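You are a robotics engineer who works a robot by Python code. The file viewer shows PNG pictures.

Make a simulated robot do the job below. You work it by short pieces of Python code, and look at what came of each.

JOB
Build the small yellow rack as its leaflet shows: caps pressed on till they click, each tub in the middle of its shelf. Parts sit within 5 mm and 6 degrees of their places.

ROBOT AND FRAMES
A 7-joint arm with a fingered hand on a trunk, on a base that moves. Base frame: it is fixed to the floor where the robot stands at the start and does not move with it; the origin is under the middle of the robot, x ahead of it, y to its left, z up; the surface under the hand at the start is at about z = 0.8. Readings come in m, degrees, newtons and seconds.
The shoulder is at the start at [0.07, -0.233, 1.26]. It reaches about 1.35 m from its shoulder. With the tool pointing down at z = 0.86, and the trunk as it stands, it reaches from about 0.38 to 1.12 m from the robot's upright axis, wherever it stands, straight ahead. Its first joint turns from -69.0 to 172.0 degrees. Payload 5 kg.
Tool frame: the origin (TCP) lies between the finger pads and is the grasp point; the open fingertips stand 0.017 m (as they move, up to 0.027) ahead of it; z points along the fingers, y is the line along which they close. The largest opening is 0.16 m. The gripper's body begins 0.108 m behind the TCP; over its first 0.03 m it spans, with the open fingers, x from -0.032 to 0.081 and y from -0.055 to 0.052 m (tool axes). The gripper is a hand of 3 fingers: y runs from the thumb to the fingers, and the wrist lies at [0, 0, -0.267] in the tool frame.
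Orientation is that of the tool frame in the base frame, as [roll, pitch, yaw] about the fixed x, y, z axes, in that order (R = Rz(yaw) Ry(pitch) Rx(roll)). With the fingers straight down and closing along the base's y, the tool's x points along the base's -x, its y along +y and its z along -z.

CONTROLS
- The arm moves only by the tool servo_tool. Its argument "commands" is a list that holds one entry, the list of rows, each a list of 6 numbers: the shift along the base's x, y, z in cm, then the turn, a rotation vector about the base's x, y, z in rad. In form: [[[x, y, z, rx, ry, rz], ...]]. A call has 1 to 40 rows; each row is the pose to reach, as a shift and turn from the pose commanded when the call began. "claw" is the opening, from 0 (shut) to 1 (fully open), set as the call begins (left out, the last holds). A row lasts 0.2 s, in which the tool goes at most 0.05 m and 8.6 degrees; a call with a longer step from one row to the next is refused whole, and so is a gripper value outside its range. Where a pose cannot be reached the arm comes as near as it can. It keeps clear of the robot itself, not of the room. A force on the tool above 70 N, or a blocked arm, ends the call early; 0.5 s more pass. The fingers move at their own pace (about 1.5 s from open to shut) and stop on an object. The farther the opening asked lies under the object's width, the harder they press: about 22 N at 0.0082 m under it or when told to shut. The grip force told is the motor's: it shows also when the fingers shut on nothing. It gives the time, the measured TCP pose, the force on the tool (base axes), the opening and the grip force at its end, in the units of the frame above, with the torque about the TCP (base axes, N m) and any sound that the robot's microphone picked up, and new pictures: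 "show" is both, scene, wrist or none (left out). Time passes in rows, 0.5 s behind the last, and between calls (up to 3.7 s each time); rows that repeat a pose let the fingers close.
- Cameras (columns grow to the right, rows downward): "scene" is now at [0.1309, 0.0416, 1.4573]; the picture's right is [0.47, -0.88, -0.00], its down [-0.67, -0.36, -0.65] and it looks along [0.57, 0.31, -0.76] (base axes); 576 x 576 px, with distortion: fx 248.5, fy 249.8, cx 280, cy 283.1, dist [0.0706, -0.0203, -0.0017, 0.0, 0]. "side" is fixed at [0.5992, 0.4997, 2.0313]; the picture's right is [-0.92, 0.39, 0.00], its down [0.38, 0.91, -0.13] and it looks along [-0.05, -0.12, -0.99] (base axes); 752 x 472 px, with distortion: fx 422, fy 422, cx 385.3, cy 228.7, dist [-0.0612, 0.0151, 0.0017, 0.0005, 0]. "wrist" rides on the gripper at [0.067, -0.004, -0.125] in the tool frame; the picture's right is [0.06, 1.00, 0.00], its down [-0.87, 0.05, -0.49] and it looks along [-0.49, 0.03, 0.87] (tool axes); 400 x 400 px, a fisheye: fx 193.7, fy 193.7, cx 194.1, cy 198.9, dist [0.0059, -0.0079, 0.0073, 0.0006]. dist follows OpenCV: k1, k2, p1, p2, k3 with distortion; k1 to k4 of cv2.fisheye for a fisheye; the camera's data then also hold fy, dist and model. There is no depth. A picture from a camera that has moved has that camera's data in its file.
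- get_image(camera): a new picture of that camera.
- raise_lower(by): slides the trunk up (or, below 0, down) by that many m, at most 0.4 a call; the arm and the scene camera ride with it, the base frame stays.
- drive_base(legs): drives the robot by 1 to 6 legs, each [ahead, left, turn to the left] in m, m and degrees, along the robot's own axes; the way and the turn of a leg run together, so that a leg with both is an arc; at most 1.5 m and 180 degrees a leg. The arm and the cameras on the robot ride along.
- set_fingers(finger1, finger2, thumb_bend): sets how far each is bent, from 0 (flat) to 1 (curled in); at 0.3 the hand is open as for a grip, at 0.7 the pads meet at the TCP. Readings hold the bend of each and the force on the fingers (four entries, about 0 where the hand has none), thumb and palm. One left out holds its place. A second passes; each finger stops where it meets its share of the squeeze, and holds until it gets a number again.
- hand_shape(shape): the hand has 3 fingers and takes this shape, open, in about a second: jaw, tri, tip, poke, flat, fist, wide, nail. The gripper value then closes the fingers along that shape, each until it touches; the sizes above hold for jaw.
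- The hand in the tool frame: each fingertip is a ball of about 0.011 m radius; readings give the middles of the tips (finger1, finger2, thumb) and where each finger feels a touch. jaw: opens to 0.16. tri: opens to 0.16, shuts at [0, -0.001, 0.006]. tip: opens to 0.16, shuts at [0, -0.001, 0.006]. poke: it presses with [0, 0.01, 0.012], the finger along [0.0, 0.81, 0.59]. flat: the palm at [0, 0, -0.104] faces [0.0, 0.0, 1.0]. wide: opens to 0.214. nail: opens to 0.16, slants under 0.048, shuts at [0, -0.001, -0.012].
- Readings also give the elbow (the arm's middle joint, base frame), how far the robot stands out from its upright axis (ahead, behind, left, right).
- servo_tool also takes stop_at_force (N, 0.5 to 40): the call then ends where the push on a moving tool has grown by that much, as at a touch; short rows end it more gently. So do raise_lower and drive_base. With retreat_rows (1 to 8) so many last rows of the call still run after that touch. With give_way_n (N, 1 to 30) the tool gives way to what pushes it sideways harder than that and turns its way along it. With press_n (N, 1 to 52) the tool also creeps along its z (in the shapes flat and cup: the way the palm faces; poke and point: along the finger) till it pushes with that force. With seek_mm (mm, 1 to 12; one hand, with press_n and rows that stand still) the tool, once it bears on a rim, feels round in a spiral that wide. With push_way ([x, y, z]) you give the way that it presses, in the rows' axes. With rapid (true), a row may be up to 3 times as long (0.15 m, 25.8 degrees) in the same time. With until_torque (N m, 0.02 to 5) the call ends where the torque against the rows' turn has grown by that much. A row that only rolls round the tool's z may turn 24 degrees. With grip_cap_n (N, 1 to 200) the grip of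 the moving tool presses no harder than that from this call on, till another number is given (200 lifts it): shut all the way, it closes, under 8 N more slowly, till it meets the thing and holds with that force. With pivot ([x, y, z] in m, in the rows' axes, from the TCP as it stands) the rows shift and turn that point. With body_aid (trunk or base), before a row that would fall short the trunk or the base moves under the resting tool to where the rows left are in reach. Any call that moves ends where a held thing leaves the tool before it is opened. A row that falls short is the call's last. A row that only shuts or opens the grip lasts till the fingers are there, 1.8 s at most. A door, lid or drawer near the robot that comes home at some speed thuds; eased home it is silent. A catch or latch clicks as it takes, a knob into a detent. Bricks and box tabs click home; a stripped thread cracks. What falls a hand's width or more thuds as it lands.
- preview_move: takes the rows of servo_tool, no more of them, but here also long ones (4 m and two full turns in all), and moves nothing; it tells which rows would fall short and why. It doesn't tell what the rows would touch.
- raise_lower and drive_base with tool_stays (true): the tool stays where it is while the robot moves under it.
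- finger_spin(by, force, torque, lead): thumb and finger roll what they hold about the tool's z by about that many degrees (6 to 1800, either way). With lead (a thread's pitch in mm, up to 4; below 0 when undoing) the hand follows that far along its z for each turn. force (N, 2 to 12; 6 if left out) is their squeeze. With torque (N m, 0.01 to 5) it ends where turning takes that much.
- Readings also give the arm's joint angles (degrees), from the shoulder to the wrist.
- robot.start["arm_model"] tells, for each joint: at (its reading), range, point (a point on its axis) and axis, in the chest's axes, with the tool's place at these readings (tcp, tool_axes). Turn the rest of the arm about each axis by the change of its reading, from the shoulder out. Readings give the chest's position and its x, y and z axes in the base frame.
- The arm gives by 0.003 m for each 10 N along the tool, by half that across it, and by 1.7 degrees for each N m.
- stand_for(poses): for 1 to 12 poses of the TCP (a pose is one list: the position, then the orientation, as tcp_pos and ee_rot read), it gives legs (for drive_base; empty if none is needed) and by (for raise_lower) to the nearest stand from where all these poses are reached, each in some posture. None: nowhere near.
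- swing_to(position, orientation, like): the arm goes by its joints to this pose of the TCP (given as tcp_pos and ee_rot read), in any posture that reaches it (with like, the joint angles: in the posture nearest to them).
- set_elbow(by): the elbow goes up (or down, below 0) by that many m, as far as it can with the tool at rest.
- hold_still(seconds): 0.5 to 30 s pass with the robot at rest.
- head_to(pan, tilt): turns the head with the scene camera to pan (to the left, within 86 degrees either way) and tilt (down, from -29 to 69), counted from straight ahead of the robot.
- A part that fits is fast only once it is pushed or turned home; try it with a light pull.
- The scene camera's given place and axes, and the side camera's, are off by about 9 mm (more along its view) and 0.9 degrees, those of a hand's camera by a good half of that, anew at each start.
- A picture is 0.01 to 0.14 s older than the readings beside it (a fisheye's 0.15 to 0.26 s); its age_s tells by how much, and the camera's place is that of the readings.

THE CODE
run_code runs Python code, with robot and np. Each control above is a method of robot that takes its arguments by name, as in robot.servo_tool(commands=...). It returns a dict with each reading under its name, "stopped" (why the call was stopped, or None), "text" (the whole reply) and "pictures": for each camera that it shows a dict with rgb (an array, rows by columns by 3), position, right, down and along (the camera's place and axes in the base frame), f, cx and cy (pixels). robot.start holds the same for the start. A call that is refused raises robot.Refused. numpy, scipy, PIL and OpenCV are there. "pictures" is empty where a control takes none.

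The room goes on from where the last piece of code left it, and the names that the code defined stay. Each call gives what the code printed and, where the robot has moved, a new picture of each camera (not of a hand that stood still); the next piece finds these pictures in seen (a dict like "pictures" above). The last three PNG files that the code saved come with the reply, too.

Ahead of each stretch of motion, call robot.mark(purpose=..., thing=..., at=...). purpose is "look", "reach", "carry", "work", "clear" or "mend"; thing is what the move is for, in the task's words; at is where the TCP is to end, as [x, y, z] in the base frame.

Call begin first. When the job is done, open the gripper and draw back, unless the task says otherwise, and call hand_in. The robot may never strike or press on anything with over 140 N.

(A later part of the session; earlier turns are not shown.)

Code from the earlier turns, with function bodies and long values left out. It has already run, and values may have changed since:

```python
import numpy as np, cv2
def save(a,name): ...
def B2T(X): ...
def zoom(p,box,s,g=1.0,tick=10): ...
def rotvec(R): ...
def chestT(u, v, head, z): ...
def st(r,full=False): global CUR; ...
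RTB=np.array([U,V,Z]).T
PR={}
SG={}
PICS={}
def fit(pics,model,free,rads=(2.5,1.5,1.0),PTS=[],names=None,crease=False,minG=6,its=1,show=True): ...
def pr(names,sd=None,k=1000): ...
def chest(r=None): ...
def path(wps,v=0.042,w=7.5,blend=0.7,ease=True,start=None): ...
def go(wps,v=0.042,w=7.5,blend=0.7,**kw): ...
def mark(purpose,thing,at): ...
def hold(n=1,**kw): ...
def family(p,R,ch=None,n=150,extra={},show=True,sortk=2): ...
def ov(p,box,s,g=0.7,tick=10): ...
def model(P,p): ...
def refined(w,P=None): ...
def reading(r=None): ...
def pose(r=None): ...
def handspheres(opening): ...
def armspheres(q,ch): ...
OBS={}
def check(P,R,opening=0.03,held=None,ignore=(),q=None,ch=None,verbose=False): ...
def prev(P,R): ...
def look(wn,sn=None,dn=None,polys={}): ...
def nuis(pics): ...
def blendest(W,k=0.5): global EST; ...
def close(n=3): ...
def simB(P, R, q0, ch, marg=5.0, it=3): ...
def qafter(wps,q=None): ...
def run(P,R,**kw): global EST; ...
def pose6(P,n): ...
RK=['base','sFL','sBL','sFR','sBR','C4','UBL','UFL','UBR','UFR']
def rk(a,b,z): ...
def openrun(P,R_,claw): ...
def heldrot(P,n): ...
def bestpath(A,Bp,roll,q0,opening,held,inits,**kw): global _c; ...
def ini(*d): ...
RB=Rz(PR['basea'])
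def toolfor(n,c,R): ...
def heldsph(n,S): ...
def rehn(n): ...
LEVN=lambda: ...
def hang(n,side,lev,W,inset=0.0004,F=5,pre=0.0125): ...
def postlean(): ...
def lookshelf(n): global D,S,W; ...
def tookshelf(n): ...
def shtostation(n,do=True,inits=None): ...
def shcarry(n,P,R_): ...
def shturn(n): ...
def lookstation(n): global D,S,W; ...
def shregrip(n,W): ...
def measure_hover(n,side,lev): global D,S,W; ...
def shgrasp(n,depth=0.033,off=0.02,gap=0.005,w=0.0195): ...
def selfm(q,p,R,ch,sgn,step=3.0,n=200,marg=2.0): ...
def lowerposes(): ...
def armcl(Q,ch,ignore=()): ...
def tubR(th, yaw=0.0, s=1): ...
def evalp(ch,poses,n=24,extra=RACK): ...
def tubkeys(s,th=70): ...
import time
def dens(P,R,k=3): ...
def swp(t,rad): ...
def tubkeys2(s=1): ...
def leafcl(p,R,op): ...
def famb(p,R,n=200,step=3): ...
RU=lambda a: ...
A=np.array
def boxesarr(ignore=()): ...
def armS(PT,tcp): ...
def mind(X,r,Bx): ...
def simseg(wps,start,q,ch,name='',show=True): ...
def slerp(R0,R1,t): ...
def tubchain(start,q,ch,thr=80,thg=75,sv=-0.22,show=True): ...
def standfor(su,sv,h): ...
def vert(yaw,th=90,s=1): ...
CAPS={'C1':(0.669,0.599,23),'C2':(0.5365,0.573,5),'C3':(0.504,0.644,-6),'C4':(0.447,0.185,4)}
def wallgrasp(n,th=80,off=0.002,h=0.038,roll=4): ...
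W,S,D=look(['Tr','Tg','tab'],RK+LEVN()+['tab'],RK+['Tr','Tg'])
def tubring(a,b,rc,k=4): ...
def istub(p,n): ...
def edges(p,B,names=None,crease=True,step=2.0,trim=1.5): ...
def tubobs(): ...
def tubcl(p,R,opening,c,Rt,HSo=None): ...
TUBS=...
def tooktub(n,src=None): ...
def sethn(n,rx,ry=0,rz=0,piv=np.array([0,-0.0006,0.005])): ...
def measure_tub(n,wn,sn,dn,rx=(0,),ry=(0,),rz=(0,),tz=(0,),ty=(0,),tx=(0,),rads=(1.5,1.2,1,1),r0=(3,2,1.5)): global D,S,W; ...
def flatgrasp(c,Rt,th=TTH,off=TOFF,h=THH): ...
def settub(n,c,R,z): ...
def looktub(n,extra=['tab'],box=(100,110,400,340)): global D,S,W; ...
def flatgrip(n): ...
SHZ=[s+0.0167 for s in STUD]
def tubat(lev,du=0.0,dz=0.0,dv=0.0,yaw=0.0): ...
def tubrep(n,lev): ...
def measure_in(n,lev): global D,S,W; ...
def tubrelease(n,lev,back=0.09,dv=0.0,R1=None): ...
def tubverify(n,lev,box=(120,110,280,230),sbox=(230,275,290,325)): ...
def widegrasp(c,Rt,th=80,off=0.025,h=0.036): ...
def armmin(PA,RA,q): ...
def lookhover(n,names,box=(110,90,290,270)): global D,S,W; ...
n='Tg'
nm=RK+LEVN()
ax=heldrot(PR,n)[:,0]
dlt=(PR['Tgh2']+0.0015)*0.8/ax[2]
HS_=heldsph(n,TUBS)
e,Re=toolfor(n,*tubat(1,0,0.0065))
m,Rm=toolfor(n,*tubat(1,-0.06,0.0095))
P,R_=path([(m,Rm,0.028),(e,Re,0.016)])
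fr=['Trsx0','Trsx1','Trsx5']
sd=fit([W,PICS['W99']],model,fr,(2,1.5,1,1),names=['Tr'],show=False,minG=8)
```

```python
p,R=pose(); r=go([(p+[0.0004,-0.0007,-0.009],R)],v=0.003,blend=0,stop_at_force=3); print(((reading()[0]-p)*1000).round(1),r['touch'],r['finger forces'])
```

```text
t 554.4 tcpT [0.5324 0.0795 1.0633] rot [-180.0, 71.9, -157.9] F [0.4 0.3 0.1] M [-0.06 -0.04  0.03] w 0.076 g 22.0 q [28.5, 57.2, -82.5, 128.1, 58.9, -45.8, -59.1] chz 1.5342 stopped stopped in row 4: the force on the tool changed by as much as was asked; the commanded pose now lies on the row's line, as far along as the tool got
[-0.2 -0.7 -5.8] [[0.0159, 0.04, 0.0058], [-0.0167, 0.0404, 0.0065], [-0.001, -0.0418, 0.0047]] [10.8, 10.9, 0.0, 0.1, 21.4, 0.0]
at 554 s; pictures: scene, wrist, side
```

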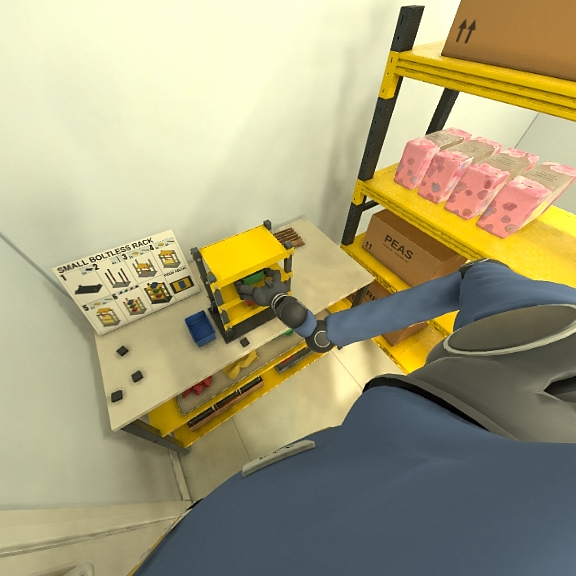

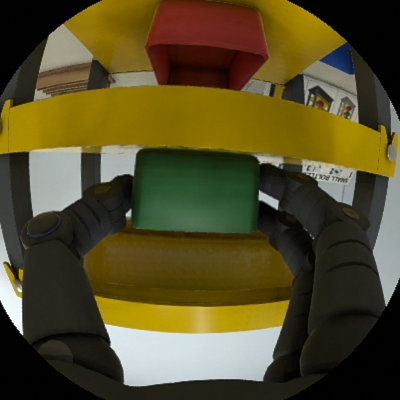

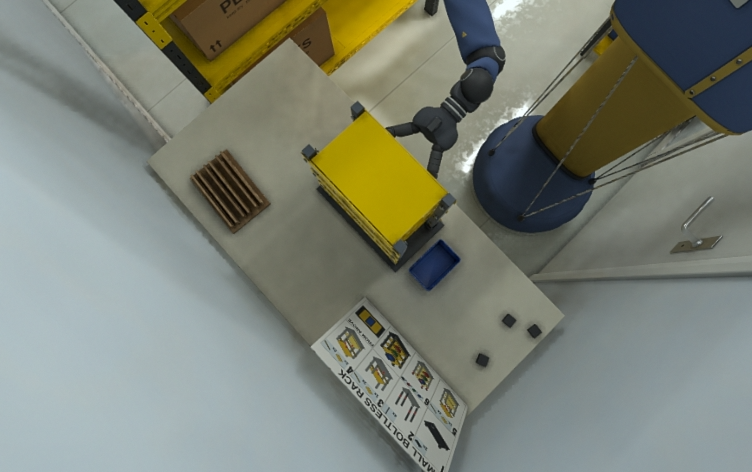

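```python
cb,Rb=pose6(PR,'Tb'); print(cb,Rb[:,0])
def handcl(p,R,op,ignore=()):
    HS=handspheres(op); nm_,Bx=boxesarr(ignore); dd=mind(p+HS[:,:3]@R.T,HS[:,3],Bx); return round(float(dd.min()),3),nm_[dd.argmin()]
for th in (50,65,80,90):
    g,Rg=widegrasp(cb,Rb,th=th,off=0.0); print('th',th,[handcl(g+[0,0,dz],Rg,0.102,('Tb','table')) for dz in (0,0.05,0.1,0.2,0.3)]); famb(g,Rg,step=3)
    print('  top'); famb(rk(0,0,SHZ[2]+0.036),tubR(th,0),step=3)
```

```text
[0.5879 0.3111 0.8   ] [1.     0.0037 0.    ]
th 50 [(0.003, 'UFL'), (0.003, 'UFL'), (0.003, 'UFL'), (0.003, 'UFL'), (0.011, 'UFL')]
    [  78.   17. -129.  101.  -37.  -58.   70.] (0.003, 'UFL') m 18 [ 0.43 -0.05  1.39]
    [  64.   26. -110.  102.  -34.  -64.   48.] (0.012, 'UFL') m 37 [ 0.37 -0.12  1.3 ]
    [ 48.  31. -90. 102. -22. -69.  19.] (0.029, 'UFL') m 42 [ 0.27 -0.16  1.2 ]
    [ 34.  30. -75. 103.  -6. -70.  -9.] (0.047, 'hB6') m 41 [ 0.19 -0.15  1.12]
    [ 21.  25. -61. 103.  13. -70. -40.] (0.047, 'hB6') m 41 [ 0.11 -0.1   1.05]
    [ 10.  15. -47. 102.  29. -67. -72.] (0.047, 'hB6') m 38 [ 0.02 -0.01  1.  ]
    [  -5.  -19.  -12.  102.   35.  -53. -127.] (0.047, 'hB6') m 4 [-0.09  0.31  1.01]
  top
    [ 69.  53. -71. 129. -83. -45.  64.] (0.156, 'hB4') m 1 [ 0.24 -0.33  1.42]
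    [  93.   54. -101.  129.  -67.  -42.   66.] (0.156, 'hB4') m 15 [ 0.25 -0.34  1.54]
    [ 115.   47. -131.  130.  -50.  -39.   70.] (0.156, 'hB4') m 14 [ 0.27 -0.29  1.68]
    [  15.  -13.   13.  131.  -20. -104.  -90.] (0.156, 'hB4') m 10 [0.09 0.23 1.01]
    [  13.    6.   -6.  131.   17. -104. -101.] (0.156, 'hB4') m 11 [0.08 0.05 1.  ]
    [  19.   23.  -24.  130.   50. -106. -110.] (0.156, 'hB4') m 9 [ 0.11 -0.1   1.05]
    [-65. 133.  49. 130. -50. -39.  70.] (0.156, 'hB4') m 1 [ 0.27 -0.29  1.68]
th 65 [(0.014, 'sSh1'), (0.015, 'UFL'), (0.015, 'UFL'), (0.015, 'UFL'), (0.023, 'sSh3')]
    [ 34.  22. -56.  96. -67. -68.  30.] (-0.046, 'hB4') m 17 [ 0.22 -0.08  1.1 ]
    [ 47.  26. -75.  96. -65. -59.  44.] (-0.046, 'UFL') m 19 [ 0.29 -0.11  1.18]
    [ 63.  25. -99.  97. -58. -49.  58.] (-0.037, 'UFL') m 26 [ 0.37 -0.11  1.29]
    [  78.   19. -121.   98.  -49.  -40.   71.] (-0.014, 'UFL') m 26 [ 0.43 -0.06  1.4 ]
    [  90.    8. -141.   99.  -37.  -32.   84.] (0.014, 'UFL') m 6 [0.47 0.04 1.5 ]
    [ 10.   9. -33. 100.  -1. -82. -57.] (0.032, 'UFL') m 32 [0.04 0.04 0.99]
    [  9.   5. -34.  99.  32. -82. -90.] (0.038, 'hB6') m 28 [0.03 0.08 0.98]
    [   8.   -6.  -28.   96.   62.  -76. -128.] (0.037, 'hB6') m 17 [0.02 0.19 0.99]
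  top
    [ 85.  51. -85. 122. -83. -25.  66.] (0.179, 'hB4') m 1 [ 0.28 -0.32  1.5 ]
    [ 107.   48. -115.  123.  -66.  -20.   69.] (0.179, 'hB4') m 18 [ 0.28 -0.3   1.63]
    [ 127.   35. -146.  124.  -42.  -15.   74.] (0.179, 'hB4') m 1 [ 0.29 -0.21  1.79]
    [-65. 135.  54. 123. -58. -19.  70.] (0.179, 'hB4') m 1 [ 0.28 -0.28  1.69]
th 80 [(0.012, 'sSh1'), (0.02, 'sSh1'), (0.022, 'sSh2'), (0.028, 'sSh2'), (0.023, 'sSh3')]
    [ 49.  20. -69.  86. -83. -46.  51.] (-0.04, 'UFL') m 1 [ 0.32 -0.07  1.19]
    [ 61.  22. -88.  88. -73. -35.  57.] (-0.017, 'UFL') m 11 [ 0.37 -0.08  1.27]
    [  73.   20. -108.   90.  -62.  -25.   65.] (0.001, 'UFL') m 22 [ 0.42 -0.07  1.36]
    [  84.   14. -126.   91.  -50.  -16.   73.] (0.018, 'UFL') m 21 [ 0.45 -0.02  1.45]
    [  93.    5. -144.   93.  -35.   -9.   84.] (0.033, 'UFL') m 3 [0.47 0.07 1.53]
    [ 12.  -2. -21.  94.  -7. -97. -65.] (0.005, 'UFL') m 18 [0.06 0.14 0.99]
    [ 14.   1. -29.  93.  25. -97. -88.] (0.034, 'UFL') m 18 [0.08 0.12 1.  ]
    [  20.    3.  -40.   89.   64. -100. -117.] (0.038, 'UFL') m 15 [0.13 0.1  1.01]
  top
    [ 95.  47. -95. 113. -83.  -7.  64.] (0.195, 'sSh3') m 1 [ 0.31 -0.29  1.56]
    [ 114.   42. -123.  114.  -64.    0.   67.] (0.195, 'sSh3') m 20 [ 0.31 -0.26  1.69]
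    [-65. 139.  55. 114. -63.   1.  67.] (0.195, 'sSh3') m 1 [ 0.31 -0.25  1.7 ]
th 90 [(0.012, 'sSh1'), (0.021, 'sSh1'), (0.021, 'sSh2'), (0.028, 'sSh2'), (0.023, 'sSh3')]
    [ 58.  19. -80.  79. -83. -30.  53.] (-0.006, 'UFL') m 1 [ 0.37 -0.05  1.25]
    [  19.  -20.   10.   82.  -70. -113.  -27.] (-0.039, 'UFL') m 2 [0.13 0.29 1.04]
    [  83.   13. -123.   84.  -55.   -4.   70.] (0.037, 'UFL') m 24 [ 0.45 -0.01  1.44]
    [  93.    4. -143.   87.  -37.    5.   81.] (0.047, 'UFL') m 4 [0.47 0.07 1.53]
    [  15.   -6.  -15.   88.  -10. -105.  -67.] (-0.004, 'UFL') m 10 [0.1  0.18 1.01]
    [  17.   -2.  -25.   88.   19. -105.  -87.] (0.021, 'UFL') m 10 [0.11 0.14 1.01]
    [  22.    2.  -37.   85.   52. -109. -109.] (0.036, 'UFL') m 6 [0.15 0.1  1.02]
  top
    [  99.   43. -102.  106.  -83.    5.   60.] (0.198, 'sSh3') m 1 [ 0.33 -0.26  1.6 ]
    [ 118.   36. -131.  108.  -61.   14.   65.] (0.198, 'sSh3') m 16 [ 0.33 -0.21  1.73]
    [-65. 142.  54. 108. -66.  13.  64.] (0.198, 'sSh3') m 1 [ 0.33 -0.23  1.71]
at 554 s; pictures: none, as the robot has not moved
```

```python
def famb2(p,R,ch,n=160,step=3,mincl=-0.01):
    o=family(p,R,ch,n=n,show=False); out=[]; nm_,Bx=boxesarr()
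    for q,c,nm,m,el in o:
        S_=armspheres(q,ch); dd=mind(S_[:,:3],S_[:,3],Bx); out.append((q,(round(float(dd.min()),3),nm_[dd.argmin()]),m,el))
    oo=sorted([x for x in out if x[0][1]<=90],key=lambda x:x[0][0])
    for q,dd,m,el in oo[::step]: print('   ',q.round(0),dd,'m',round(m),el.round(2))
c0=B2T(chest()[0]); print(c0)
for h in (-2.7,18):
    ch1=chestT(c0[0],c0[1],h,c0[2]); print('==== heading',h)
    for k,(u,v,y) in CAPS.items(): print(k); famb2(A([u,v,0.819]),vert(y),ch1)
    for a,b in ((-1,1),(1,1),(-1,-1),(1,-1)): print('post',a,b); famb2(rk(a*0.0703,b*0.1403,1.18),vert(0),ch1)
```

```text
[-0.144   0.3485  1.5342]
==== heading -2.7
C1
    [ 33. -21. -29.  51.   1. -90. -82.] (0.062, 'walll') m 2 [0.23 0.32 1.12]
    [ 37. -20. -26.  47. -34. -88. -49.] (0.062, 'walll') m 3 [0.26 0.3  1.14]
    [ 52. -18. -46.  30. -70. -62.  -6.] (0.062, 'walll') m 5 [0.35 0.29 1.23]
    [ 61. -18. -78.  27. -73. -30.  12.] (0.062, 'walll') m 5 [0.38 0.3  1.29]
    [  69.  -20. -107.   31.  -68.   -2.   28.] (0.061, 'walll') m 3 [0.4  0.31 1.34]
C2
    [  18.  -16.  -31.   75.  -20. -100.  -43.] (0.088, 'walll') m 7 [0.12 0.28 1.04]
    [  19.  -14.  -39.   76.    9. -100.  -65.] (0.088, 'walll') m 9 [0.12 0.26 1.04]
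    [  21.  -22.  -18.   67.  -69. -103.   -4.] (0.088, 'walll') m 1 [0.14 0.32 1.07]
    [  29.  -16.  -55.   64.   80. -105. -122.] (0.043, 'walll') m 4 [0.19 0.28 1.08]
    [  69.   -7. -105.   67.  -70.  -15.   66.] (0.071, 'UFL') m 14 [0.43 0.19 1.33]
    [  84.  -15. -132.   71.  -49.    6.   83.] (0.085, 'walll') m 8 [0.45 0.26 1.45]
C3
    [ 19. -18. -39.  72. -11. -99. -34.] (0.017, 'walll') m 5 [0.12 0.3  1.05]
    [ 19. -18. -44.  72.  10. -99. -50.] (0.017, 'walll') m 5 [0.12 0.3  1.05]
    [ 21. -18. -48.  71.  31. -99. -67.] (0.017, 'walll') m 5 [0.13 0.3  1.05]
    [  26.  -21.  -55.   60.   77. -101. -106.] (-0.021, 'walll') m 2 [0.17 0.33 1.09]
    [  65.  -13. -101.   62.  -73.  -18.   77.] (0.017, 'walll') m 10 [0.4  0.25 1.3 ]
C4
    [  -1.   -5.   -4.  107.  -16. -107.  -77.] (0.007, 'UFL') m 8 [-0.06  0.16  0.97]
    [  -0.    1.  -11.  107.    2. -107.  -87.] (0.007, 'UFL') m 8 [-0.06  0.11  0.97]
    [   3.  -18.   15.  104.  -58. -112.  -56.] (0.007, 'UFL') m 3 [-0.02  0.28  1.  ]
    [  12.   19.  -42.  103.   66. -114. -120.] (0.006, 'UFL') m 1 [ 0.04 -0.05  1.01]
    [ 63.  35. -98. 103. -71. -27.  58.] (-0.025, 'hB4') m 13 [ 0.32 -0.2   1.31]
    [  83.   27. -129.  105.  -50.  -16.   67.] (-0.014, 'hB4') m 18 [ 0.4  -0.14  1.45]
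post -1 1
    [ 97.  33. -99. 115. -83.   3.  79.] (0.174, 'UFL') m 1 [ 0.39 -0.18  1.59]
    [ 120.   24. -131.  117.  -54.   13.   85.] (0.174, 'UFL') m 16 [ 0.37 -0.11  1.78]
post 1 1
    [  96.   27. -100.   93.  -83.    6.   63.] (0.174, 'UBL') m 1 [ 0.42 -0.13  1.59]
    [ 116.   18. -132.   97.  -54.   21.   73.] (0.174, 'UBL') m 15 [ 0.4  -0.06  1.75]
post -1 -1
    [ 101.   58. -105.  112.  -83.    4.   51.] (0.161, 'big') m 1 [ 0.21 -0.36  1.59]
    [ 122.   51. -135.  114.  -65.   10.   55.] (0.174, 'UFR') m 12 [ 0.22 -0.32  1.71]
    [128. -13. 146. 116.  36.  17.  86.] (0.174, 'UFR') m 1 [0.37 0.2  1.85]
post 1 -1
    [  98.   47. -103.   90.  -83.    6.   40.] (0.174, 'UBR') m 1 [ 0.3  -0.29  1.59]
    [114. -20. 130.  94.  57.  21. 105.] (0.174, 'UBR') m 3 [0.42 0.25 1.74]
    [122. -13. 144.  96.  41.  27.  97.] (0.174, 'UBR') m 3 [0.4  0.19 1.8 ]
==== heading 18
C1
    [ 27.  -7. -14.  69.   1. -97. -80.] (0.062, 'walll') m 16 [0.24 0.31 1.06]
    [ 28.  -7. -18.  68.  21. -97. -96.] (0.062, 'walll') m 16 [0.24 0.31 1.06]
    [ 30.  -9.  -4.  64. -48. -98. -40.] (0.062, 'walll') m 14 [0.26 0.32 1.07]
    [ 34.  -8.  -1.  57. -75. -97. -15.] (0.062, 'walll') m 9 [0.29 0.33 1.1 ]
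    [ 59.  11. -73.  55. -79. -30.  32.] (0.015, 'UFL') m 5 [0.47 0.23 1.26]
    [  70.   11. -101.   59.  -68.   -9.   43.] (0.062, 'walll') m 16 [0.51 0.24 1.34]
    [  84.    5. -132.   64.  -48.   11.   61.] (0.057, 'walll') m 15 [0.53 0.3  1.45]
C2
    [  13.   -8.  -13.   88.  -20. -104.  -44.] (0.088, 'walll') m 11 [0.12 0.28 1.  ]
    [  14.   -5.  -20.   89.    3. -103.  -59.] (0.088, 'walll') m 12 [0.13 0.25 1.  ]
    [  15.  -15.    1.   84.  -58. -108.  -18.] (0.088, 'walll') m 7 [0.12 0.34 1.02]
    [  18.    0.  -33.   86.   40. -105.  -84.] (0.088, 'walll') m 10 [0.18 0.23 1.01]
    [ 55.  18. -78.  79. -83. -32.  69.] (-0.016, 'UFL') m 1 [0.46 0.16 1.23]
    [  71.   17. -106.   83.  -67.  -15.   78.] (0.083, 'UFL') m 17 [0.52 0.18 1.35]
    [  92.    2. -146.   87.  -34.    5.  100.] (0.087, 'walll') m 1 [0.52 0.32 1.53]
C3
    [  15.  -10.  -18.   85.  -23. -103.  -24.] (0.017, 'walll') m 12 [0.12 0.31 1.01]
    [  16.  -15.   -9.   82.  -49. -105.   -5.] (0.017, 'walll') m 8 [0.12 0.34 1.02]
    [  17.  -19.   -1.   78.  -69. -109.    8.] (0.017, 'walll') m 4 [0.12 0.38 1.04]
    [  22.   -3.  -42.   81.   53. -106.  -78.] (0.017, 'walll') m 9 [0.2  0.27 1.03]
    [ 56.  11. -80.  75. -83. -33.  83.] (-0.004, 'UFL') m 1 [0.46 0.22 1.23]
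    [  73.    9. -110.   79.  -65.  -12.   94.] (0.014, 'walll') m 19 [0.51 0.26 1.36]
    [  90.   -2. -141.   83.  -39.    5.  112.] (0.016, 'walll') m 6 [0.51 0.36 1.5 ]
C4
    [ -10.    4.    6.  115.   17. -107.  -97.] (0.007, 'UFL') m 8 [-0.05  0.09  0.98]
    [  -8.   16.   -9.  114.   48. -110. -111.] (0.006, 'UFL') m 5 [ 0.   -0.01  0.99]
    [  -6.  -10.   23.  115.  -23. -107.  -78.] (0.007, 'UFL') m 8 [-0.05  0.22  0.98]
    [   1.  -19.   38.  114.  -50. -110.  -66.] (0.007, 'UFL') m 4 [-0.02  0.31  1.  ]
    [ 32.  56. -62. 112. -78. -35.  58.] (-0.036, 'hB4') m 6 [ 0.32 -0.22  1.26]
    [ 54.  58. -92. 113. -65. -29.  62.] (-0.029, 'hB4') m 19 [ 0.38 -0.21  1.34]
    [  80.   52. -129.  114.  -48.  -23.   69.] (-0.022, 'hB4') m 18 [ 0.46 -0.15  1.45]
post -1 1
    [ 102.   59. -104.  127.  -83.    2.   85.] (0.174, 'UFL') m 1 [ 0.43 -0.2   1.59]
    [ 125.   51. -136.  128.  -63.    6.   87.] (0.174, 'UFL') m 11 [ 0.43 -0.16  1.73]
post 1 1
    [ 100.   54. -104.  107.  -83.    4.   70.] (0.174, 'UBL') m 1 [ 0.46 -0.16  1.59]
    [ 120.   48. -134.  109.  -64.   12.   74.] (0.174, 'UBL') m 13 [ 0.45 -0.12  1.71]
post -1 -1
    [ 96.  -9.  95. 122.  83.   3.  85.] (0.174, 'UFR') m 1 [0.51 0.36 1.59]
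    [130.   6. 130. 124.  33.  13.  76.] (0.174, 'UFR') m 17 [0.44 0.2  1.88]
post 1 -1
    [ 96.  -6.  97. 102.  83.   5. 102.] (0.174, 'UBR') m 1 [0.52 0.34 1.59]
    [ 128.   72. -139.  103.  -76.    8.   45.] (0.174, 'UBR') m 8 [ 0.31 -0.3   1.63]
at 554 s; pictures: none, as the robot has not moved
```

```python
p,R=pose(); q0=np.array(CUR['joint angles']); ch=chest(); out=-RB[:,0]
pre=[(p+out*0.035+[0,0,0.004],R,0.018),(p+out*0.075+[0,0,0.007],R,0.03)]; qa=qafter(pre); print(qa.round(0))
OBS['Tg']=tuple((c-h,c+h) for c,h in zip(rk(0,0,SHZ[1]+0.0245),(0.0645,0.042,0.0245)))
gb,Rgb=widegrasp(cb,Rb,th=86,off=0.0); t0=time.time()
mid=bestpath(pre[1][:2],(gb+[0,0.012,0.09],Rgb),lambda t:slerp(R,Rgb,t),qa,0.102,None,[ini([-0.08,0.05,0.0],[-0.1,0.1,0.05],[-0.03,0.08,0.05]),ini([-0.05,-0.03,0.15],[0,0.0,0.35],[0,0.05,0.25]),[[-0.05,0.05,0,0,0,-0.5],[-0.08,0.1,0.05,0,0,-0.6],[0,0.08,0.05,0,0,-0.3]],[[-0.05,0.05,0,0.6,0,0],[-0.08,0.1,0.05,0.8,0,0],[0,0.08,0.05,0.3,0,0]]],iters=40,n=80,m=28,want=0.03,sp=0.06,sr=0.3,jm=8,qgoal=np.array([84,14,-124,88,-53,-8,71]),ignore=('Tb',))
P,R_=path(pre+mid,v=0.044); check(P,R_,0.102,verbose=True); prev(P,R_); print(time.time()-t0)
```

```text
[ 22.  58. -84. 135.  69. -42. -69.]
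costs [2.11, 2.57, 2.11, 2.11]
0 [0.529 0.079 1.064] [ 29.  57. -83. 128.  59. -46. -59.] True (0.005, 'hand', 'sSh2') [ 0.06 -0.35  1.24]
1 [0.516 0.079 1.065] [ 28.  58. -83. 129.  61. -46. -61.] True (0.007, 'hand', 'hB6') [ 0.05 -0.35  1.24]
2 [0.497 0.079 1.067] [ 26.  58. -83. 131.  63. -45. -63.] True (0.009, 'hand', 'hB6') [ 0.04 -0.35  1.24]
3 [0.473 0.08  1.068] [ 24.  58. -84. 133.  66. -43. -66.] True (0.02, 'hand', 'hB6') [ 0.03 -0.35  1.23]
4 [0.454 0.092 1.062] [ 24.  59. -85. 135.  64. -45. -65.] True (0.033, 'hand', 'hB6') [ 0.02 -0.35  1.24]
5 [0.444 0.115 1.048] [ 26.  60. -86. 136.  55. -50. -56.] True (0.032, 'hand', 'hB6') [ 0.03 -0.36  1.26]
6 [0.437 0.139 1.034] [ 31.  62. -87. 137.  40. -55. -41.] True (0.035, 'hand', 'hB6') [ 0.05 -0.37  1.28]
7 [0.433 0.163 1.021] [ 38.  62. -88. 136.  17. -59. -18.] True (0.039, 'hand', 'hB6') [ 0.07 -0.37  1.3 ]
8 [0.431 0.189 1.009] [ 47.  59. -88. 136. -13. -60.  11.] True (0.042, 'hand', 'hB6') [ 0.12 -0.36  1.31]
9 [0.431 0.217 0.999] [ 54.  53. -87. 134. -44. -59.  41.] True (0.045, 'hand', 'hB6') [ 0.2  -0.32  1.32]
10 [0.434 0.245 0.992] [ 60.  44. -88. 131. -68. -54.  65.] True (0.045, 'hand', 'UFL') [ 0.27 -0.26  1.31]
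11 [0.439 0.27  0.988] [ 66.  35. -92. 127. -81. -48.  82.] True (0.036, 'hand', 'UFL') [ 0.34 -0.19  1.34]
12 [0.445 0.293 0.985] [  81.   25. -109.  123.  -78.  -38.   93.] True (0.032, 'hand', 'UFL') [ 0.42 -0.11  1.44]
13 [0.455 0.313 0.982] [  85.   17. -112.  117.  -81.  -30.   98.] True (0.029, 'hand', 'UFL') [ 0.45 -0.04  1.47]
14 [0.472 0.33  0.978] [  88.    9. -116.  110.  -81.  -21.  100.] True (0.031, 'hand', 'hB6') [0.47 0.03 1.5 ]
15 [0.502 0.342 0.968] [  88.    6. -117.  102.  -81.  -15.   97.] True (0.035, 'hand', 'hB6') [0.47 0.06 1.5 ]
16 [0.537 0.341 0.952] [  87.    8. -116.   97.  -77.  -13.   89.] True (0.033, 'hand', 'hB6') [0.47 0.04 1.49]
17 [0.566 0.333 0.938] [  86.   13. -115.   94.  -70.  -12.   80.] True (0.03, 'hand', 'UFL') [ 0.46 -0.    1.48]
18 [0.584 0.326 0.928] [  85.   16. -114.   93.  -65.  -11.   74.] True (0.037, 'hand', 'sSh2') [ 0.45 -0.04  1.47]
19 [0.588 0.324 0.926] [  85.   17. -114.   93.  -64.  -10.   72.] True (0.037, 'hand', 'UBL') [ 0.45 -0.04  1.47]
rows 20 ik True margin (3, 5) qend [  85.   17. -114.   93.  -64.  -10.   72.] elbow [ 0.45 -0.04  1.47]
   [(('hand', 'sSh2'), (0.005, 0)), (('hand', 'hB6'), (0.007, 1)), (('hand', 'Tg'), (0.008, 1)), (('hand', 'hB4'), (0.017, 0)), (('hand', 'UFL'), (0.029, 13)), (('hand', 'UBL'), (0.037, 19)), (('hand', 'sSh3'), (0.038, 0))]
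every row is in reach
75.27654504776001
at 554 s; pictures: scene, wrist, side
```

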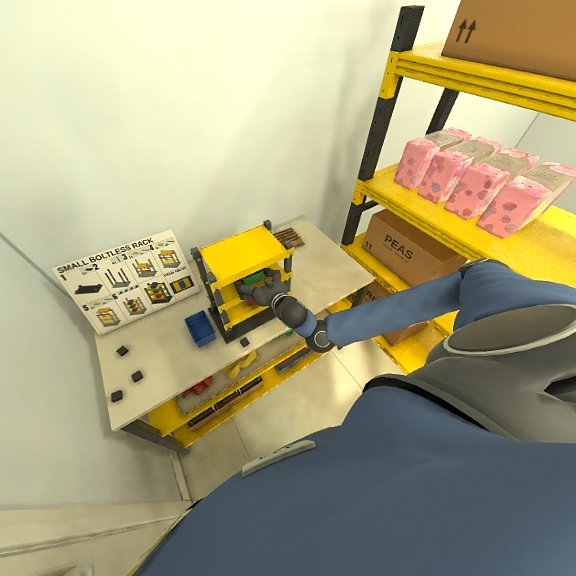

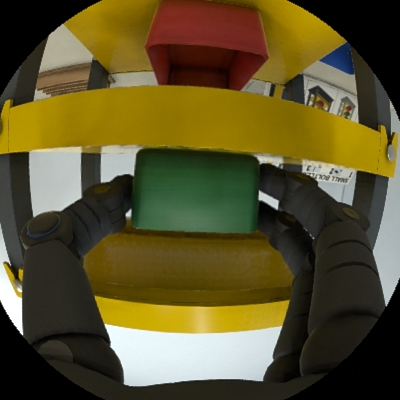

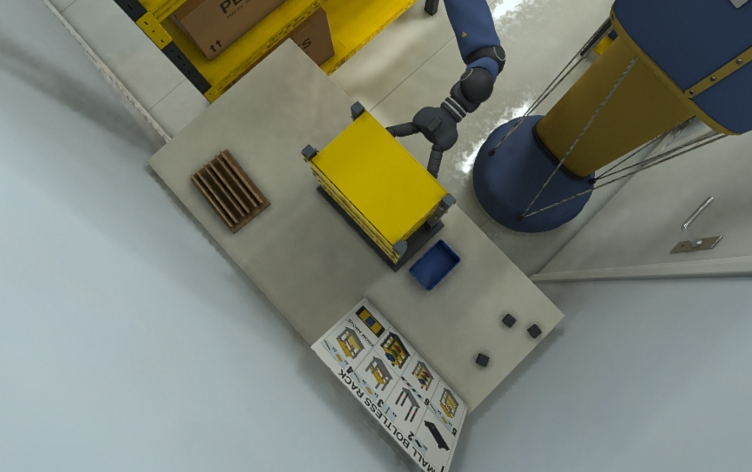

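```python
nm_,Bx=boxesarr(); P2,R2=path([(gb+[0,0.004,0.045],Rgb,0.02),(gb,Rgb,0.012)],start=(P[-1],R_[-1])); PA=np.vstack([P,P2]); RA=np.concatenate([R_,R2])
for sg in (1,-1):
  for q in selfm(q0,*reading(),ch,sg)[:7:3]:
    Q,E,PT=simB(PA[None],RA[None],q,ch,marg=1.5,it=6); X,r=armS(PT[0],PA); dd=mind(X,r,Bx); print(q.round(0),Q[0,len(P)-1].round(0),Q[0,-1].round(0),E.max().round(4),(dd.min(1)*1000).round(0).astype(int))
print(np.degrees([rotvec(b@R.T) for b in R_]).round(0)[::2])
```

```text
[ 28.  57. -82. 128.  59. -46. -59.] [  83.   18. -112.   93.  -65.  -11.   72.] [  78.   17. -115.   86.  -60.  -14.   67.] 0.0 [118 131 150 170 165 158 150 147 158 139 114  95  90 101 118 127 113  87  66  60  59  55  52  50  47  37  28  22  21]
[ 34.  57. -89. 128.  61. -47. -58.] [  83.   18. -112.   93.  -65.  -11.   72.] [  78.   17. -115.   86.  -60.  -14.   67.] 0.0 [118 131 150 168 164 156 149 146 158 139 114  95  90 101 118 127 113  87  66  60  59  55  52  50  47  37  28  22  21]
[ 39.  57. -96. 128.  64. -47. -57.] [  83.   18. -112.   93.  -65.  -11.   72.] [  78.   17. -115.   86.  -60.  -14.   67.] 0.0 [118 131 150 168 164 156 149 147 158 139 114  95  90 101 118 127 113  87  66  60  59  55  52  50  47  37  28  22  21]
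[ 28.  57. -82. 128.  59. -46. -59.] [  83.   18. -112.   93.  -65.  -11.   72.] [  78.   17. -115.   86.  -60.  -14.   67.] 0.0 [118 131 150 170 165 158 150 147 158 139 114  95  90 101 118 127 113  87  66  60  59  55  52  50  47  37  28  22  21]
[ 24.  57. -76. 128.  55. -45. -59.] [  83.   18. -112.   93.  -65.  -11.   72.] [  78.   17. -115.   86.  -60.  -14.   67.] 0.0 [118 131 150 174 169 161 153 149 158 139 114  95  90 101 118 127 113  87  66  60  59  55  52  50  47  37  28  22  21]
[ 19.  56. -69. 128.  52. -45. -60.] [  83.   18. -112.   93.  -65.  -11.   72.] [  78.   17. -115.   86.  -60.  -14.   67.] 0.0 [118 131 150 174 174 165 157 153 158 139 114  95  90 101 118 127 113  87  66  60  59  55  52  50  47  37  28  22  21]
[[  0.  -0.   0.]
 [  0.   0.   0.]
 [  1.   3.   2.]
 [  5.  16.   7.]
 [  8.  29.  10.]
 [  5.  43.   8.]
 [ -3.  53.   1.]
 [-12.  59.  -9.]
 [-11.  65. -11.]
 [ -2.  68.  -2.]]
at 554 s; pictures: none, as the robot has not moved
```

```python
c,Rs=tubat(1); print([tubcl(a,b,0.102,c,Rs) for a,b in zip(P[:5],R_[:5])])
mark('clear','green tub',P[3]); r=openrun(P[:4],R_[:4],0.65) if False else None
mark('reach','blue tub',gb)
robot.mark(purpose='clear',thing='green tub',at=[float(x) for x in RTB@P[3]]); r=hold(1,claw=0.65); settub('Tg',c,Rs,SHZ[1])
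if r['width']>0.095: mark('reach','blue tub',gb); r=run(P,R_)
```

```text
[0.0086, 0.0085, 0.014, 0.0328, 0.0497]
t 555.8 tcpT [0.5323 0.0797 1.0634] rot [179.7, 71.8, -158.2] F [-0.1 -0.6  0.9] M [-0.02 -0.   -0.01] w 0.1017 g 0.1 q [28.5, 57.2, -82.5, 128.2, 58.8, -45.9, -58.9] chz 1.5342 stopped None
   mean force [-0.04, -0.11, 0.02]
t 561.2 tcpT [0.5854 0.3232 0.9286] rot [-179.8, 4.0, -158.7] F [-0.8 -0.   0.2] M [0.01 0.01 0.01] w 0.1019 g 0.0 q [85.6, 17.3, -115.0, 94.3, -63.2, -10.3, 73.5] chz 1.5377 stopped None
   reading-est [-0.0025 -0.0007  0.0026] 0.34
at 561 s; pictures: scene, wrist, side
```

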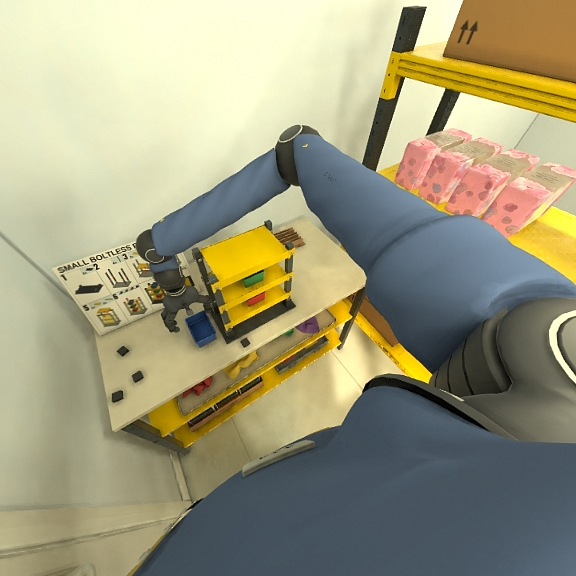

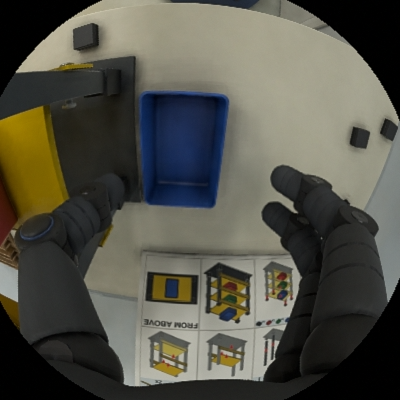

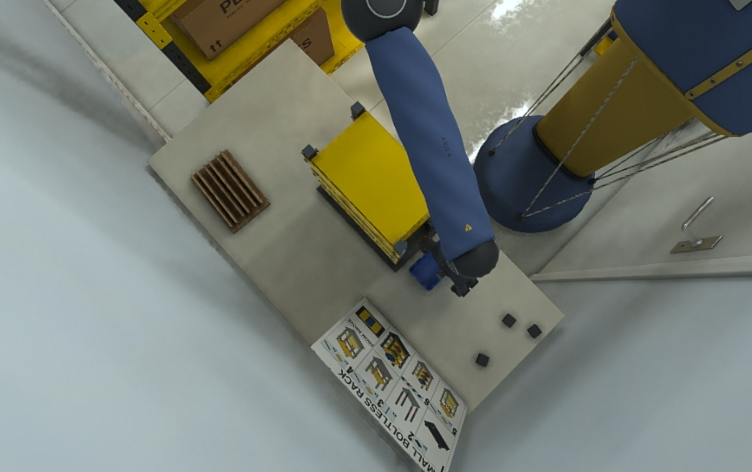

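```python
nm=RK+LEVN(); W,S,D=look(nm+['Tb','C2','C3'],nm+['tab','Tb','Tg','Tr'],nm+['Tb'])
for i in range(3): SG[f"{W['id']}_{i}"]=(0,0.002)
W['names']=nm+['C2','C3']; fit([W,S],model,nuis([W,S]),(3,2,1.5),show=False,minG=10); W['names']+=['Tb']
for k in ('Tgsx0','Tgsx1'): SG[k]=(SG[k][0],0.005)
fr=nuis([W,S])+['Tbx0','Tbx1','Tbx5','Tgsx0','Tgsx1']; sd=fit([W,S,D,PICS['D87'],PICS['S88']],model,fr,(2,1.5,1,1),show=False,minG=8); pr(fr,sd); print('tool',refined(W)[0].round(4),'rd',reading()[0].round(4),'est',pose()[0].round(4))
save(ov(W,(50,10,400,230),3.2,0.7),'a.png'); save(zoom(W,(130,240,310,390),6,0.8,0)[::-1,::-1].copy(),'b.png'); save(ov(S,(225,255,285,315),14,0.8),'c.png')
```

```text
W101_0=1.2±0.3  W101_1=-1.0±0.2  W101_2=0.5±0.2  W101_3=0.4±0.9  W101_4=-0.3±0.8  W101_5=0.9±0.7  S101_0=-0.1±0.4  S101_1=-0.1±0.4  S101_2=-0.1±0.4  S101_3=-0.0±0.5  S101_4=0.1±0.4  S101_5=-0.5±0.6  Tbx0=586.5±0.2  Tbx1=311.0±0.2  Tbx5=6.5±2.7  Tgsx0=583.6±0.9  Tgsx1=80.0±1.1
tool [0.5863 0.3259 0.9267] rd [0.5854 0.3232 0.9286] est [0.5879 0.3238 0.926 ]
at 561 s; pictures: a.png, b.png, c.png
```

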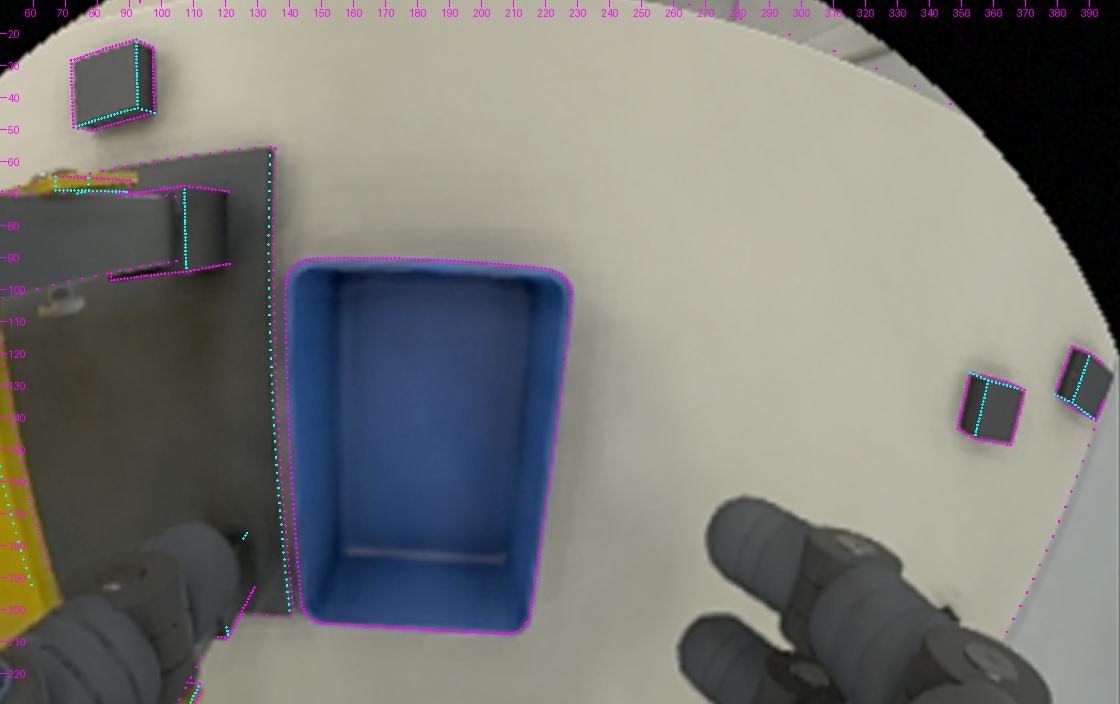

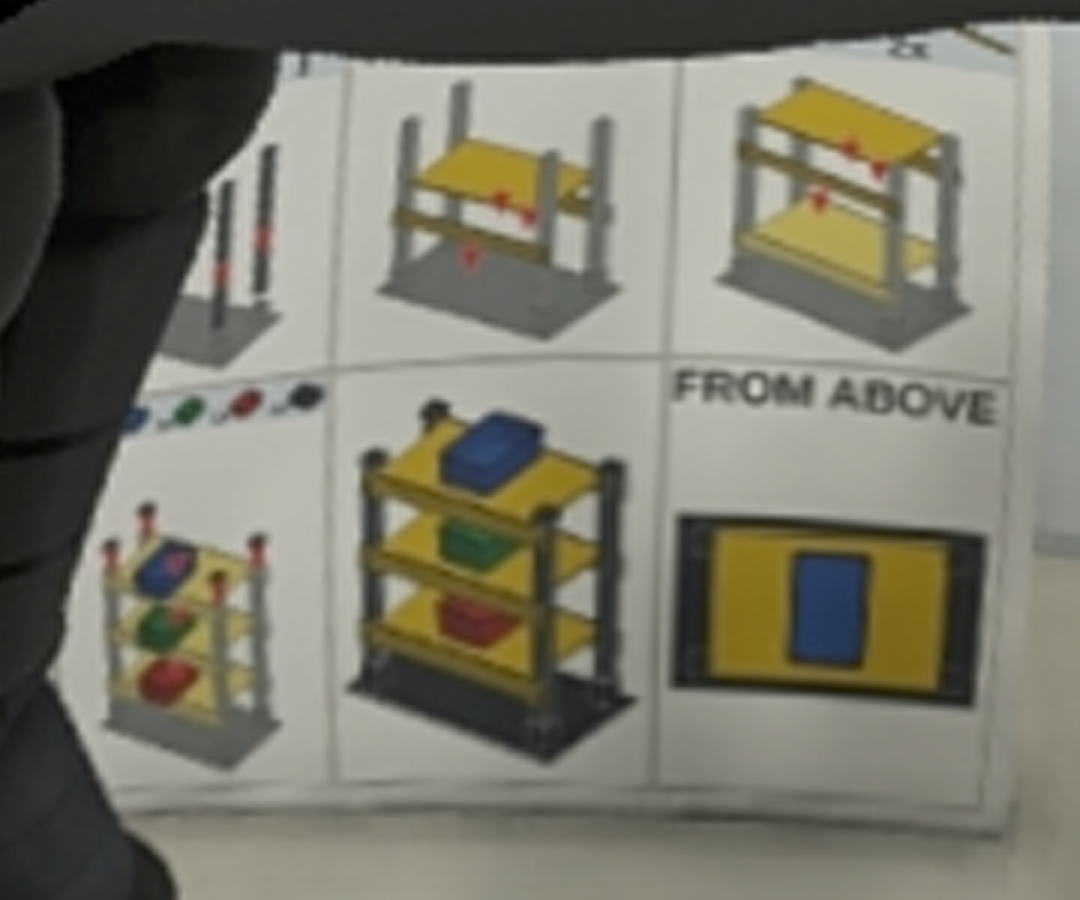

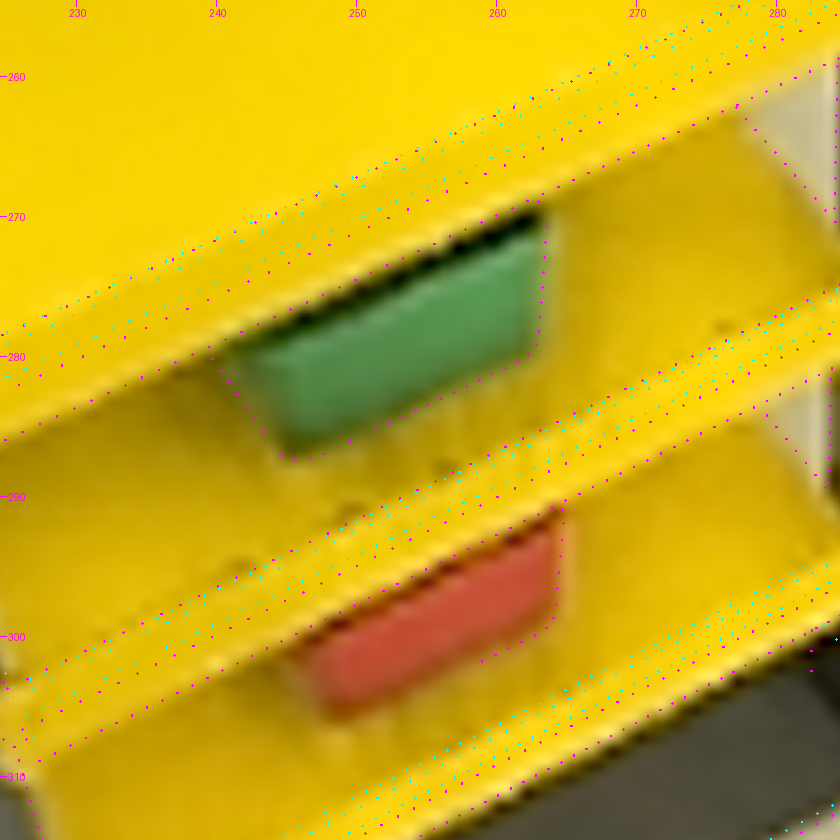

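```python
blendest(W,0.9); cb,Rb=pose6(PR,'Tb'); q0=np.array(CUR['joint angles']); ch=chest(); nm_,Bx=boxesarr()
gb,Rgb=widegrasp(cb,Rb,th=88,off=-0.002,h=0.038)
P,R_=path([(gb+[0,0.002,0.045],Rgb,0.022),(gb+[0,0,0.015],Rgb,0.016),(gb,Rgb,0.009)]); check(P,R_,0.102,ignore=('Tb',)); a=armmin(P,R_,q0); print(a,[tubcl(x,y,0.1,cb,Rb) for x,y in zip(P,R_)])
if prev(P,R_) and a[1]>0.022: mark('reach','blue tub',gb); r=run(P,R_,claw=0.62); r=close(1); print(r['fingertips'],r['wrist_force'])
```

```text
rows 8 ik True margin (21, 5) qend [  80.   16. -118.   85.  -58.  -10.   67.] elbow [ 0.45 -0.03  1.42]
   [(('hand', 'sSh1'), (0.012, 7)), (('hand', 'table'), (0.02, 7)), (('arm', 'UFL'), (0.03, 7)), (('hand', 'UBL'), (0.032, 7)), (('hand', 'sBL'), (0.036, 6)), (('arm', 'UBL'), (0.039, 7)), (('hand', 'sSh2'), (0.04, 0))]
(array([  80.,   16., -118.,   85.,  -58.,  -10.,   67.]), np.float64(0.03), 'UFL', np.int64(7), np.float64(0.0)) [0.06, 0.0457, 0.0283, 0.0152, 0.0085, 0.0087, 0.0092, 0.0093]
every row is in reach
t 563.0 tcpT [0.5885 0.3109 0.8369] rot [179.8, 1.8, -158.7] F [-0.5 -0.4 -0.1] M [-0.01 -0.01  0.02] w 0.0982 g 0.1 q [80.1, 16.1, -118.0, 86.5, -57.9, -9.7, 67.6] chz 1.5358 stopped None
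t 564.6 tcpT [0.5887 0.3111 0.837 ] rot [179.8, 1.9, -158.7] F [ 0.2 -0.2  0.1] M [ 0.01 -0.03 -0.03] w 0.0767 g 21.8 q [80.1, 16.1, -118.0, 86.6, -57.9, -9.7, 67.6] chz 1.5358 stopped None
   mean force [0.02, 0.14, -0.07]
  touch [[0.0151, 0.0399, 0.0061], [-0.0147, 0.0403, 0.0053], [0.0005, -0.0433, 0.004]] [9.7, 9.8, 0.0, 0.1, 19.3, 0.0]
[[0.015, 0.0478, 0.0066], [-0.0148, 0.0478, 0.006], [0.0004, -0.0507, 0.005]] [0.3, -0.1, 0.1]
at 565 s; pictures: scene, wrist, side
```

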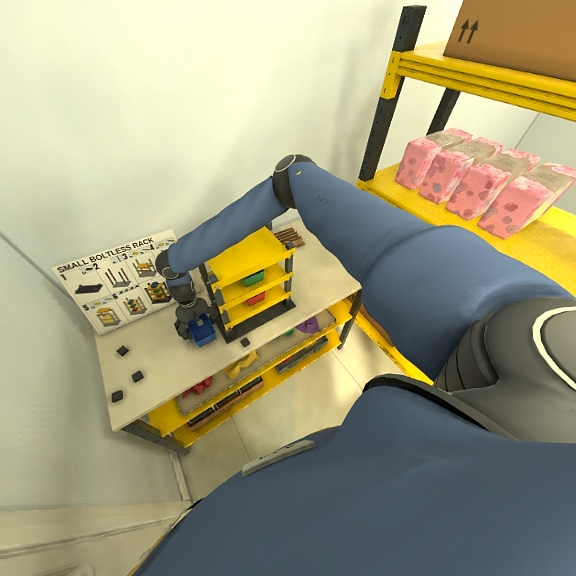

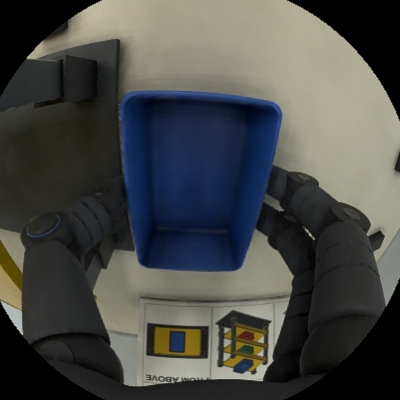

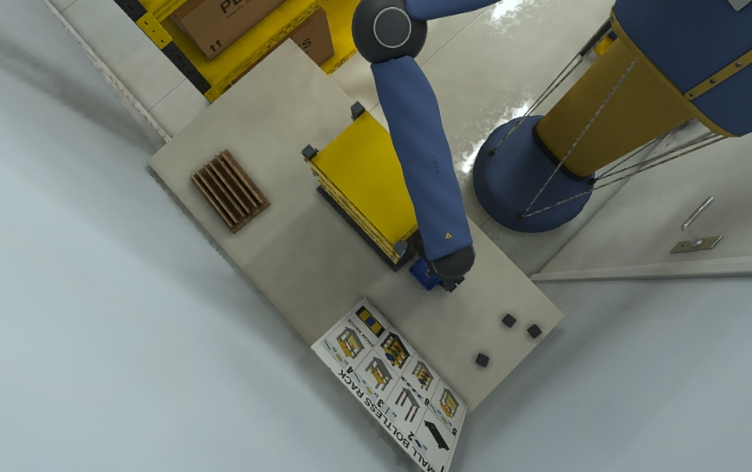

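```python
n='Tb'; tooktub(n); p,R=pose(); HS_=heldsph(n,TUBS); q0=np.array(CUR['joint angles']); tp,Rt=toolfor(n,*tubat(2,0,0.012)); print(tp)
pre=[(p+[0,0.002,0.012],R,0.008),(p+[0,0.012,0.06],R,0.024)]
mid=bestpath(pre[1][:2],(tp+[0,0.01,0.018],Rt),lambda t:slerp(R,Rt,t),qafter(pre),0.078,HS_,[ini([0,0.07,0.08],[0,0.14,0.2],[0,0.1,0.15])],iters=35,n=80,m=26,want=0.025,sp=0.03,sr=0.06,jm=8)
P,R_=path(pre+mid+[(tp,Rt,0.014)],v=0.04); check(P[2:],R_[2:],0.078,HS_,verbose=False); print(P.round(3)[::2]); a=armmin(P,R_,q0); print(a); prev(P,R_); print(np.degrees([rotvec(b@R.T) for b in R_]).round(0)[::3])
```

```text
[0.5839 0.0814 1.2012]
costs [1.14]
rows 19 ik True margin (7, 5) qend [ 107.   42. -111.  108.  -76.    7.   62.] elbow [ 0.32 -0.26  1.65]
   [(('held', 'sSh3'), (0.012, 18)), (('held', 'hB4'), (0.017, 18)), (('held', 'hB5'), (0.017, 18)), (('hand', 'sSh1'), (0.021, 0)), (('held', 'table'), (0.021, 0)), (('held', 'UBL'), (0.023, 11)), (('hand', 'sSh3'), (0.024, 7))]
[[0.589 0.312 0.839]
 [0.589 0.316 0.859]
 [0.588 0.324 0.909]
 [0.588 0.326 0.985]
 [0.59  0.324 1.062]
 [0.595 0.316 1.139]
 [0.601 0.289 1.209]
 [0.602 0.221 1.233]
 [0.593 0.145 1.226]
 [0.584 0.089 1.212]
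 [0.584 0.081 1.201]]
(array([ 107.,   42., -111.,  108.,  -76.,    7.,   62.]), np.float64(0.031), 'UFL', np.int64(0), np.float64(0.0))
every row is in reach
[[-0.  0.  0.]
 [ 0. -0.  0.]
 [ 1. -1.  4.]
 [ 2. -2.  6.]
 [ 3. -4.  7.]
 [ 2. -2.  5.]
 [ 0. -0.  0.]]
at 565 s; pictures: scene, wrist, side
```

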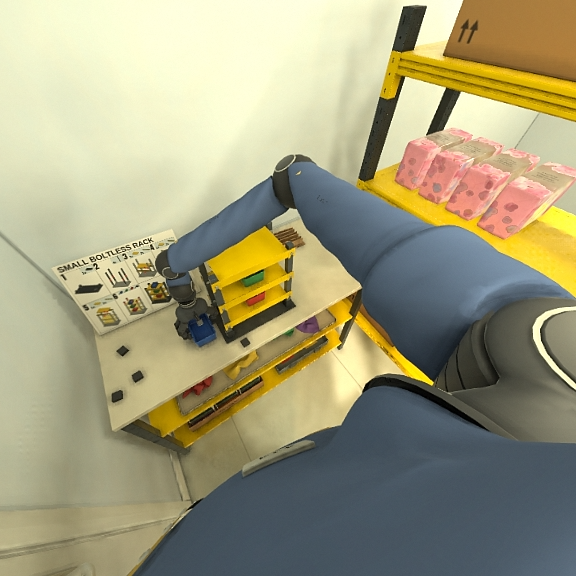

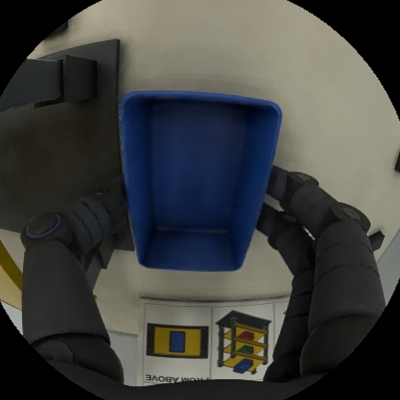

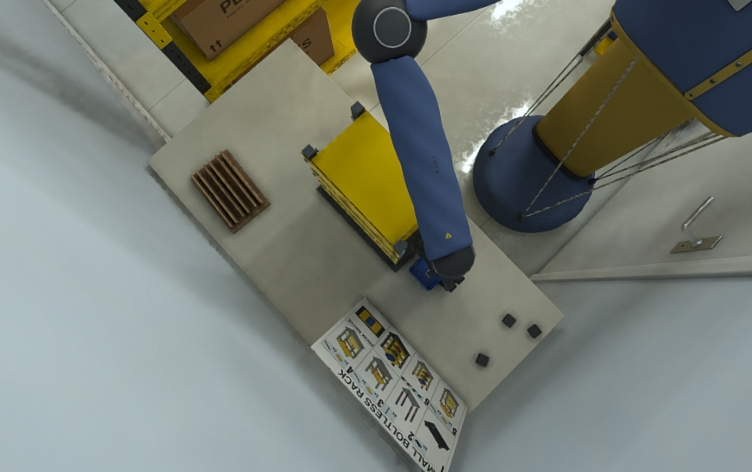

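```python
P,R_=path([(p+[0,0.002,0.012],R,0.008),(p+[-0.002,0.016,0.06],R,0.024),(A([0.584,0.332,1.15]),Rt),(A([0.584,0.295,1.235]),Rt),(A([0.584,0.19,1.243]),Rt),(tp+[0,0.012,0.02],Rt),(tp,Rt,0.014)],v=0.04,blend=0.9)
check(P[2:],R_[2:],0.078,HS_); a=armmin(P,R_,q0); print(a)
if prev(P,R_): mark('carry','blue tub',tp-[0,0,0.012]); r=run(P,R_); print(r['touch'])
```

```text
rows 20 ik True margin (5, 5) qend [ 106.   43. -110.  108.  -77.    6.   62.] elbow [ 0.32 -0.26  1.64]
   [(('held', 'sSh3'), (0.012, 19)), (('held', 'table'), (0.017, 0)), (('held', 'hB4'), (0.017, 19)), (('held', 'hB5'), (0.017, 19)), (('hand', 'sSh1'), (0.021, 0)), (('held', 'UBL'), (0.028, 11)), (('held', 'UFL'), (0.029, 11))]
(array([ 106.,   42., -110.,  108.,  -77.,    6.,   62.]), np.float64(0.031), 'UFL', np.int64(0), np.float64(0.0))
every row is in reach
t 569.5 tcpT [0.5844 0.0804 1.2016] rot [-179.9, 1.9, -158.8] F [ 0.2  0.2 -1.3] M [0.04 0.02 0.01] w 0.0762 g 21.9 q [112.2, 40.7, -118.6, 109.3, -71.0, 9.3, 63.4] chz 1.5345 stopped None
[[0.0154, 0.0404, 0.0064], [-0.0153, 0.04, 0.0053], [0.0, -0.0423, 0.0038]]
at 569 s; pictures: scene, wrist, side
```

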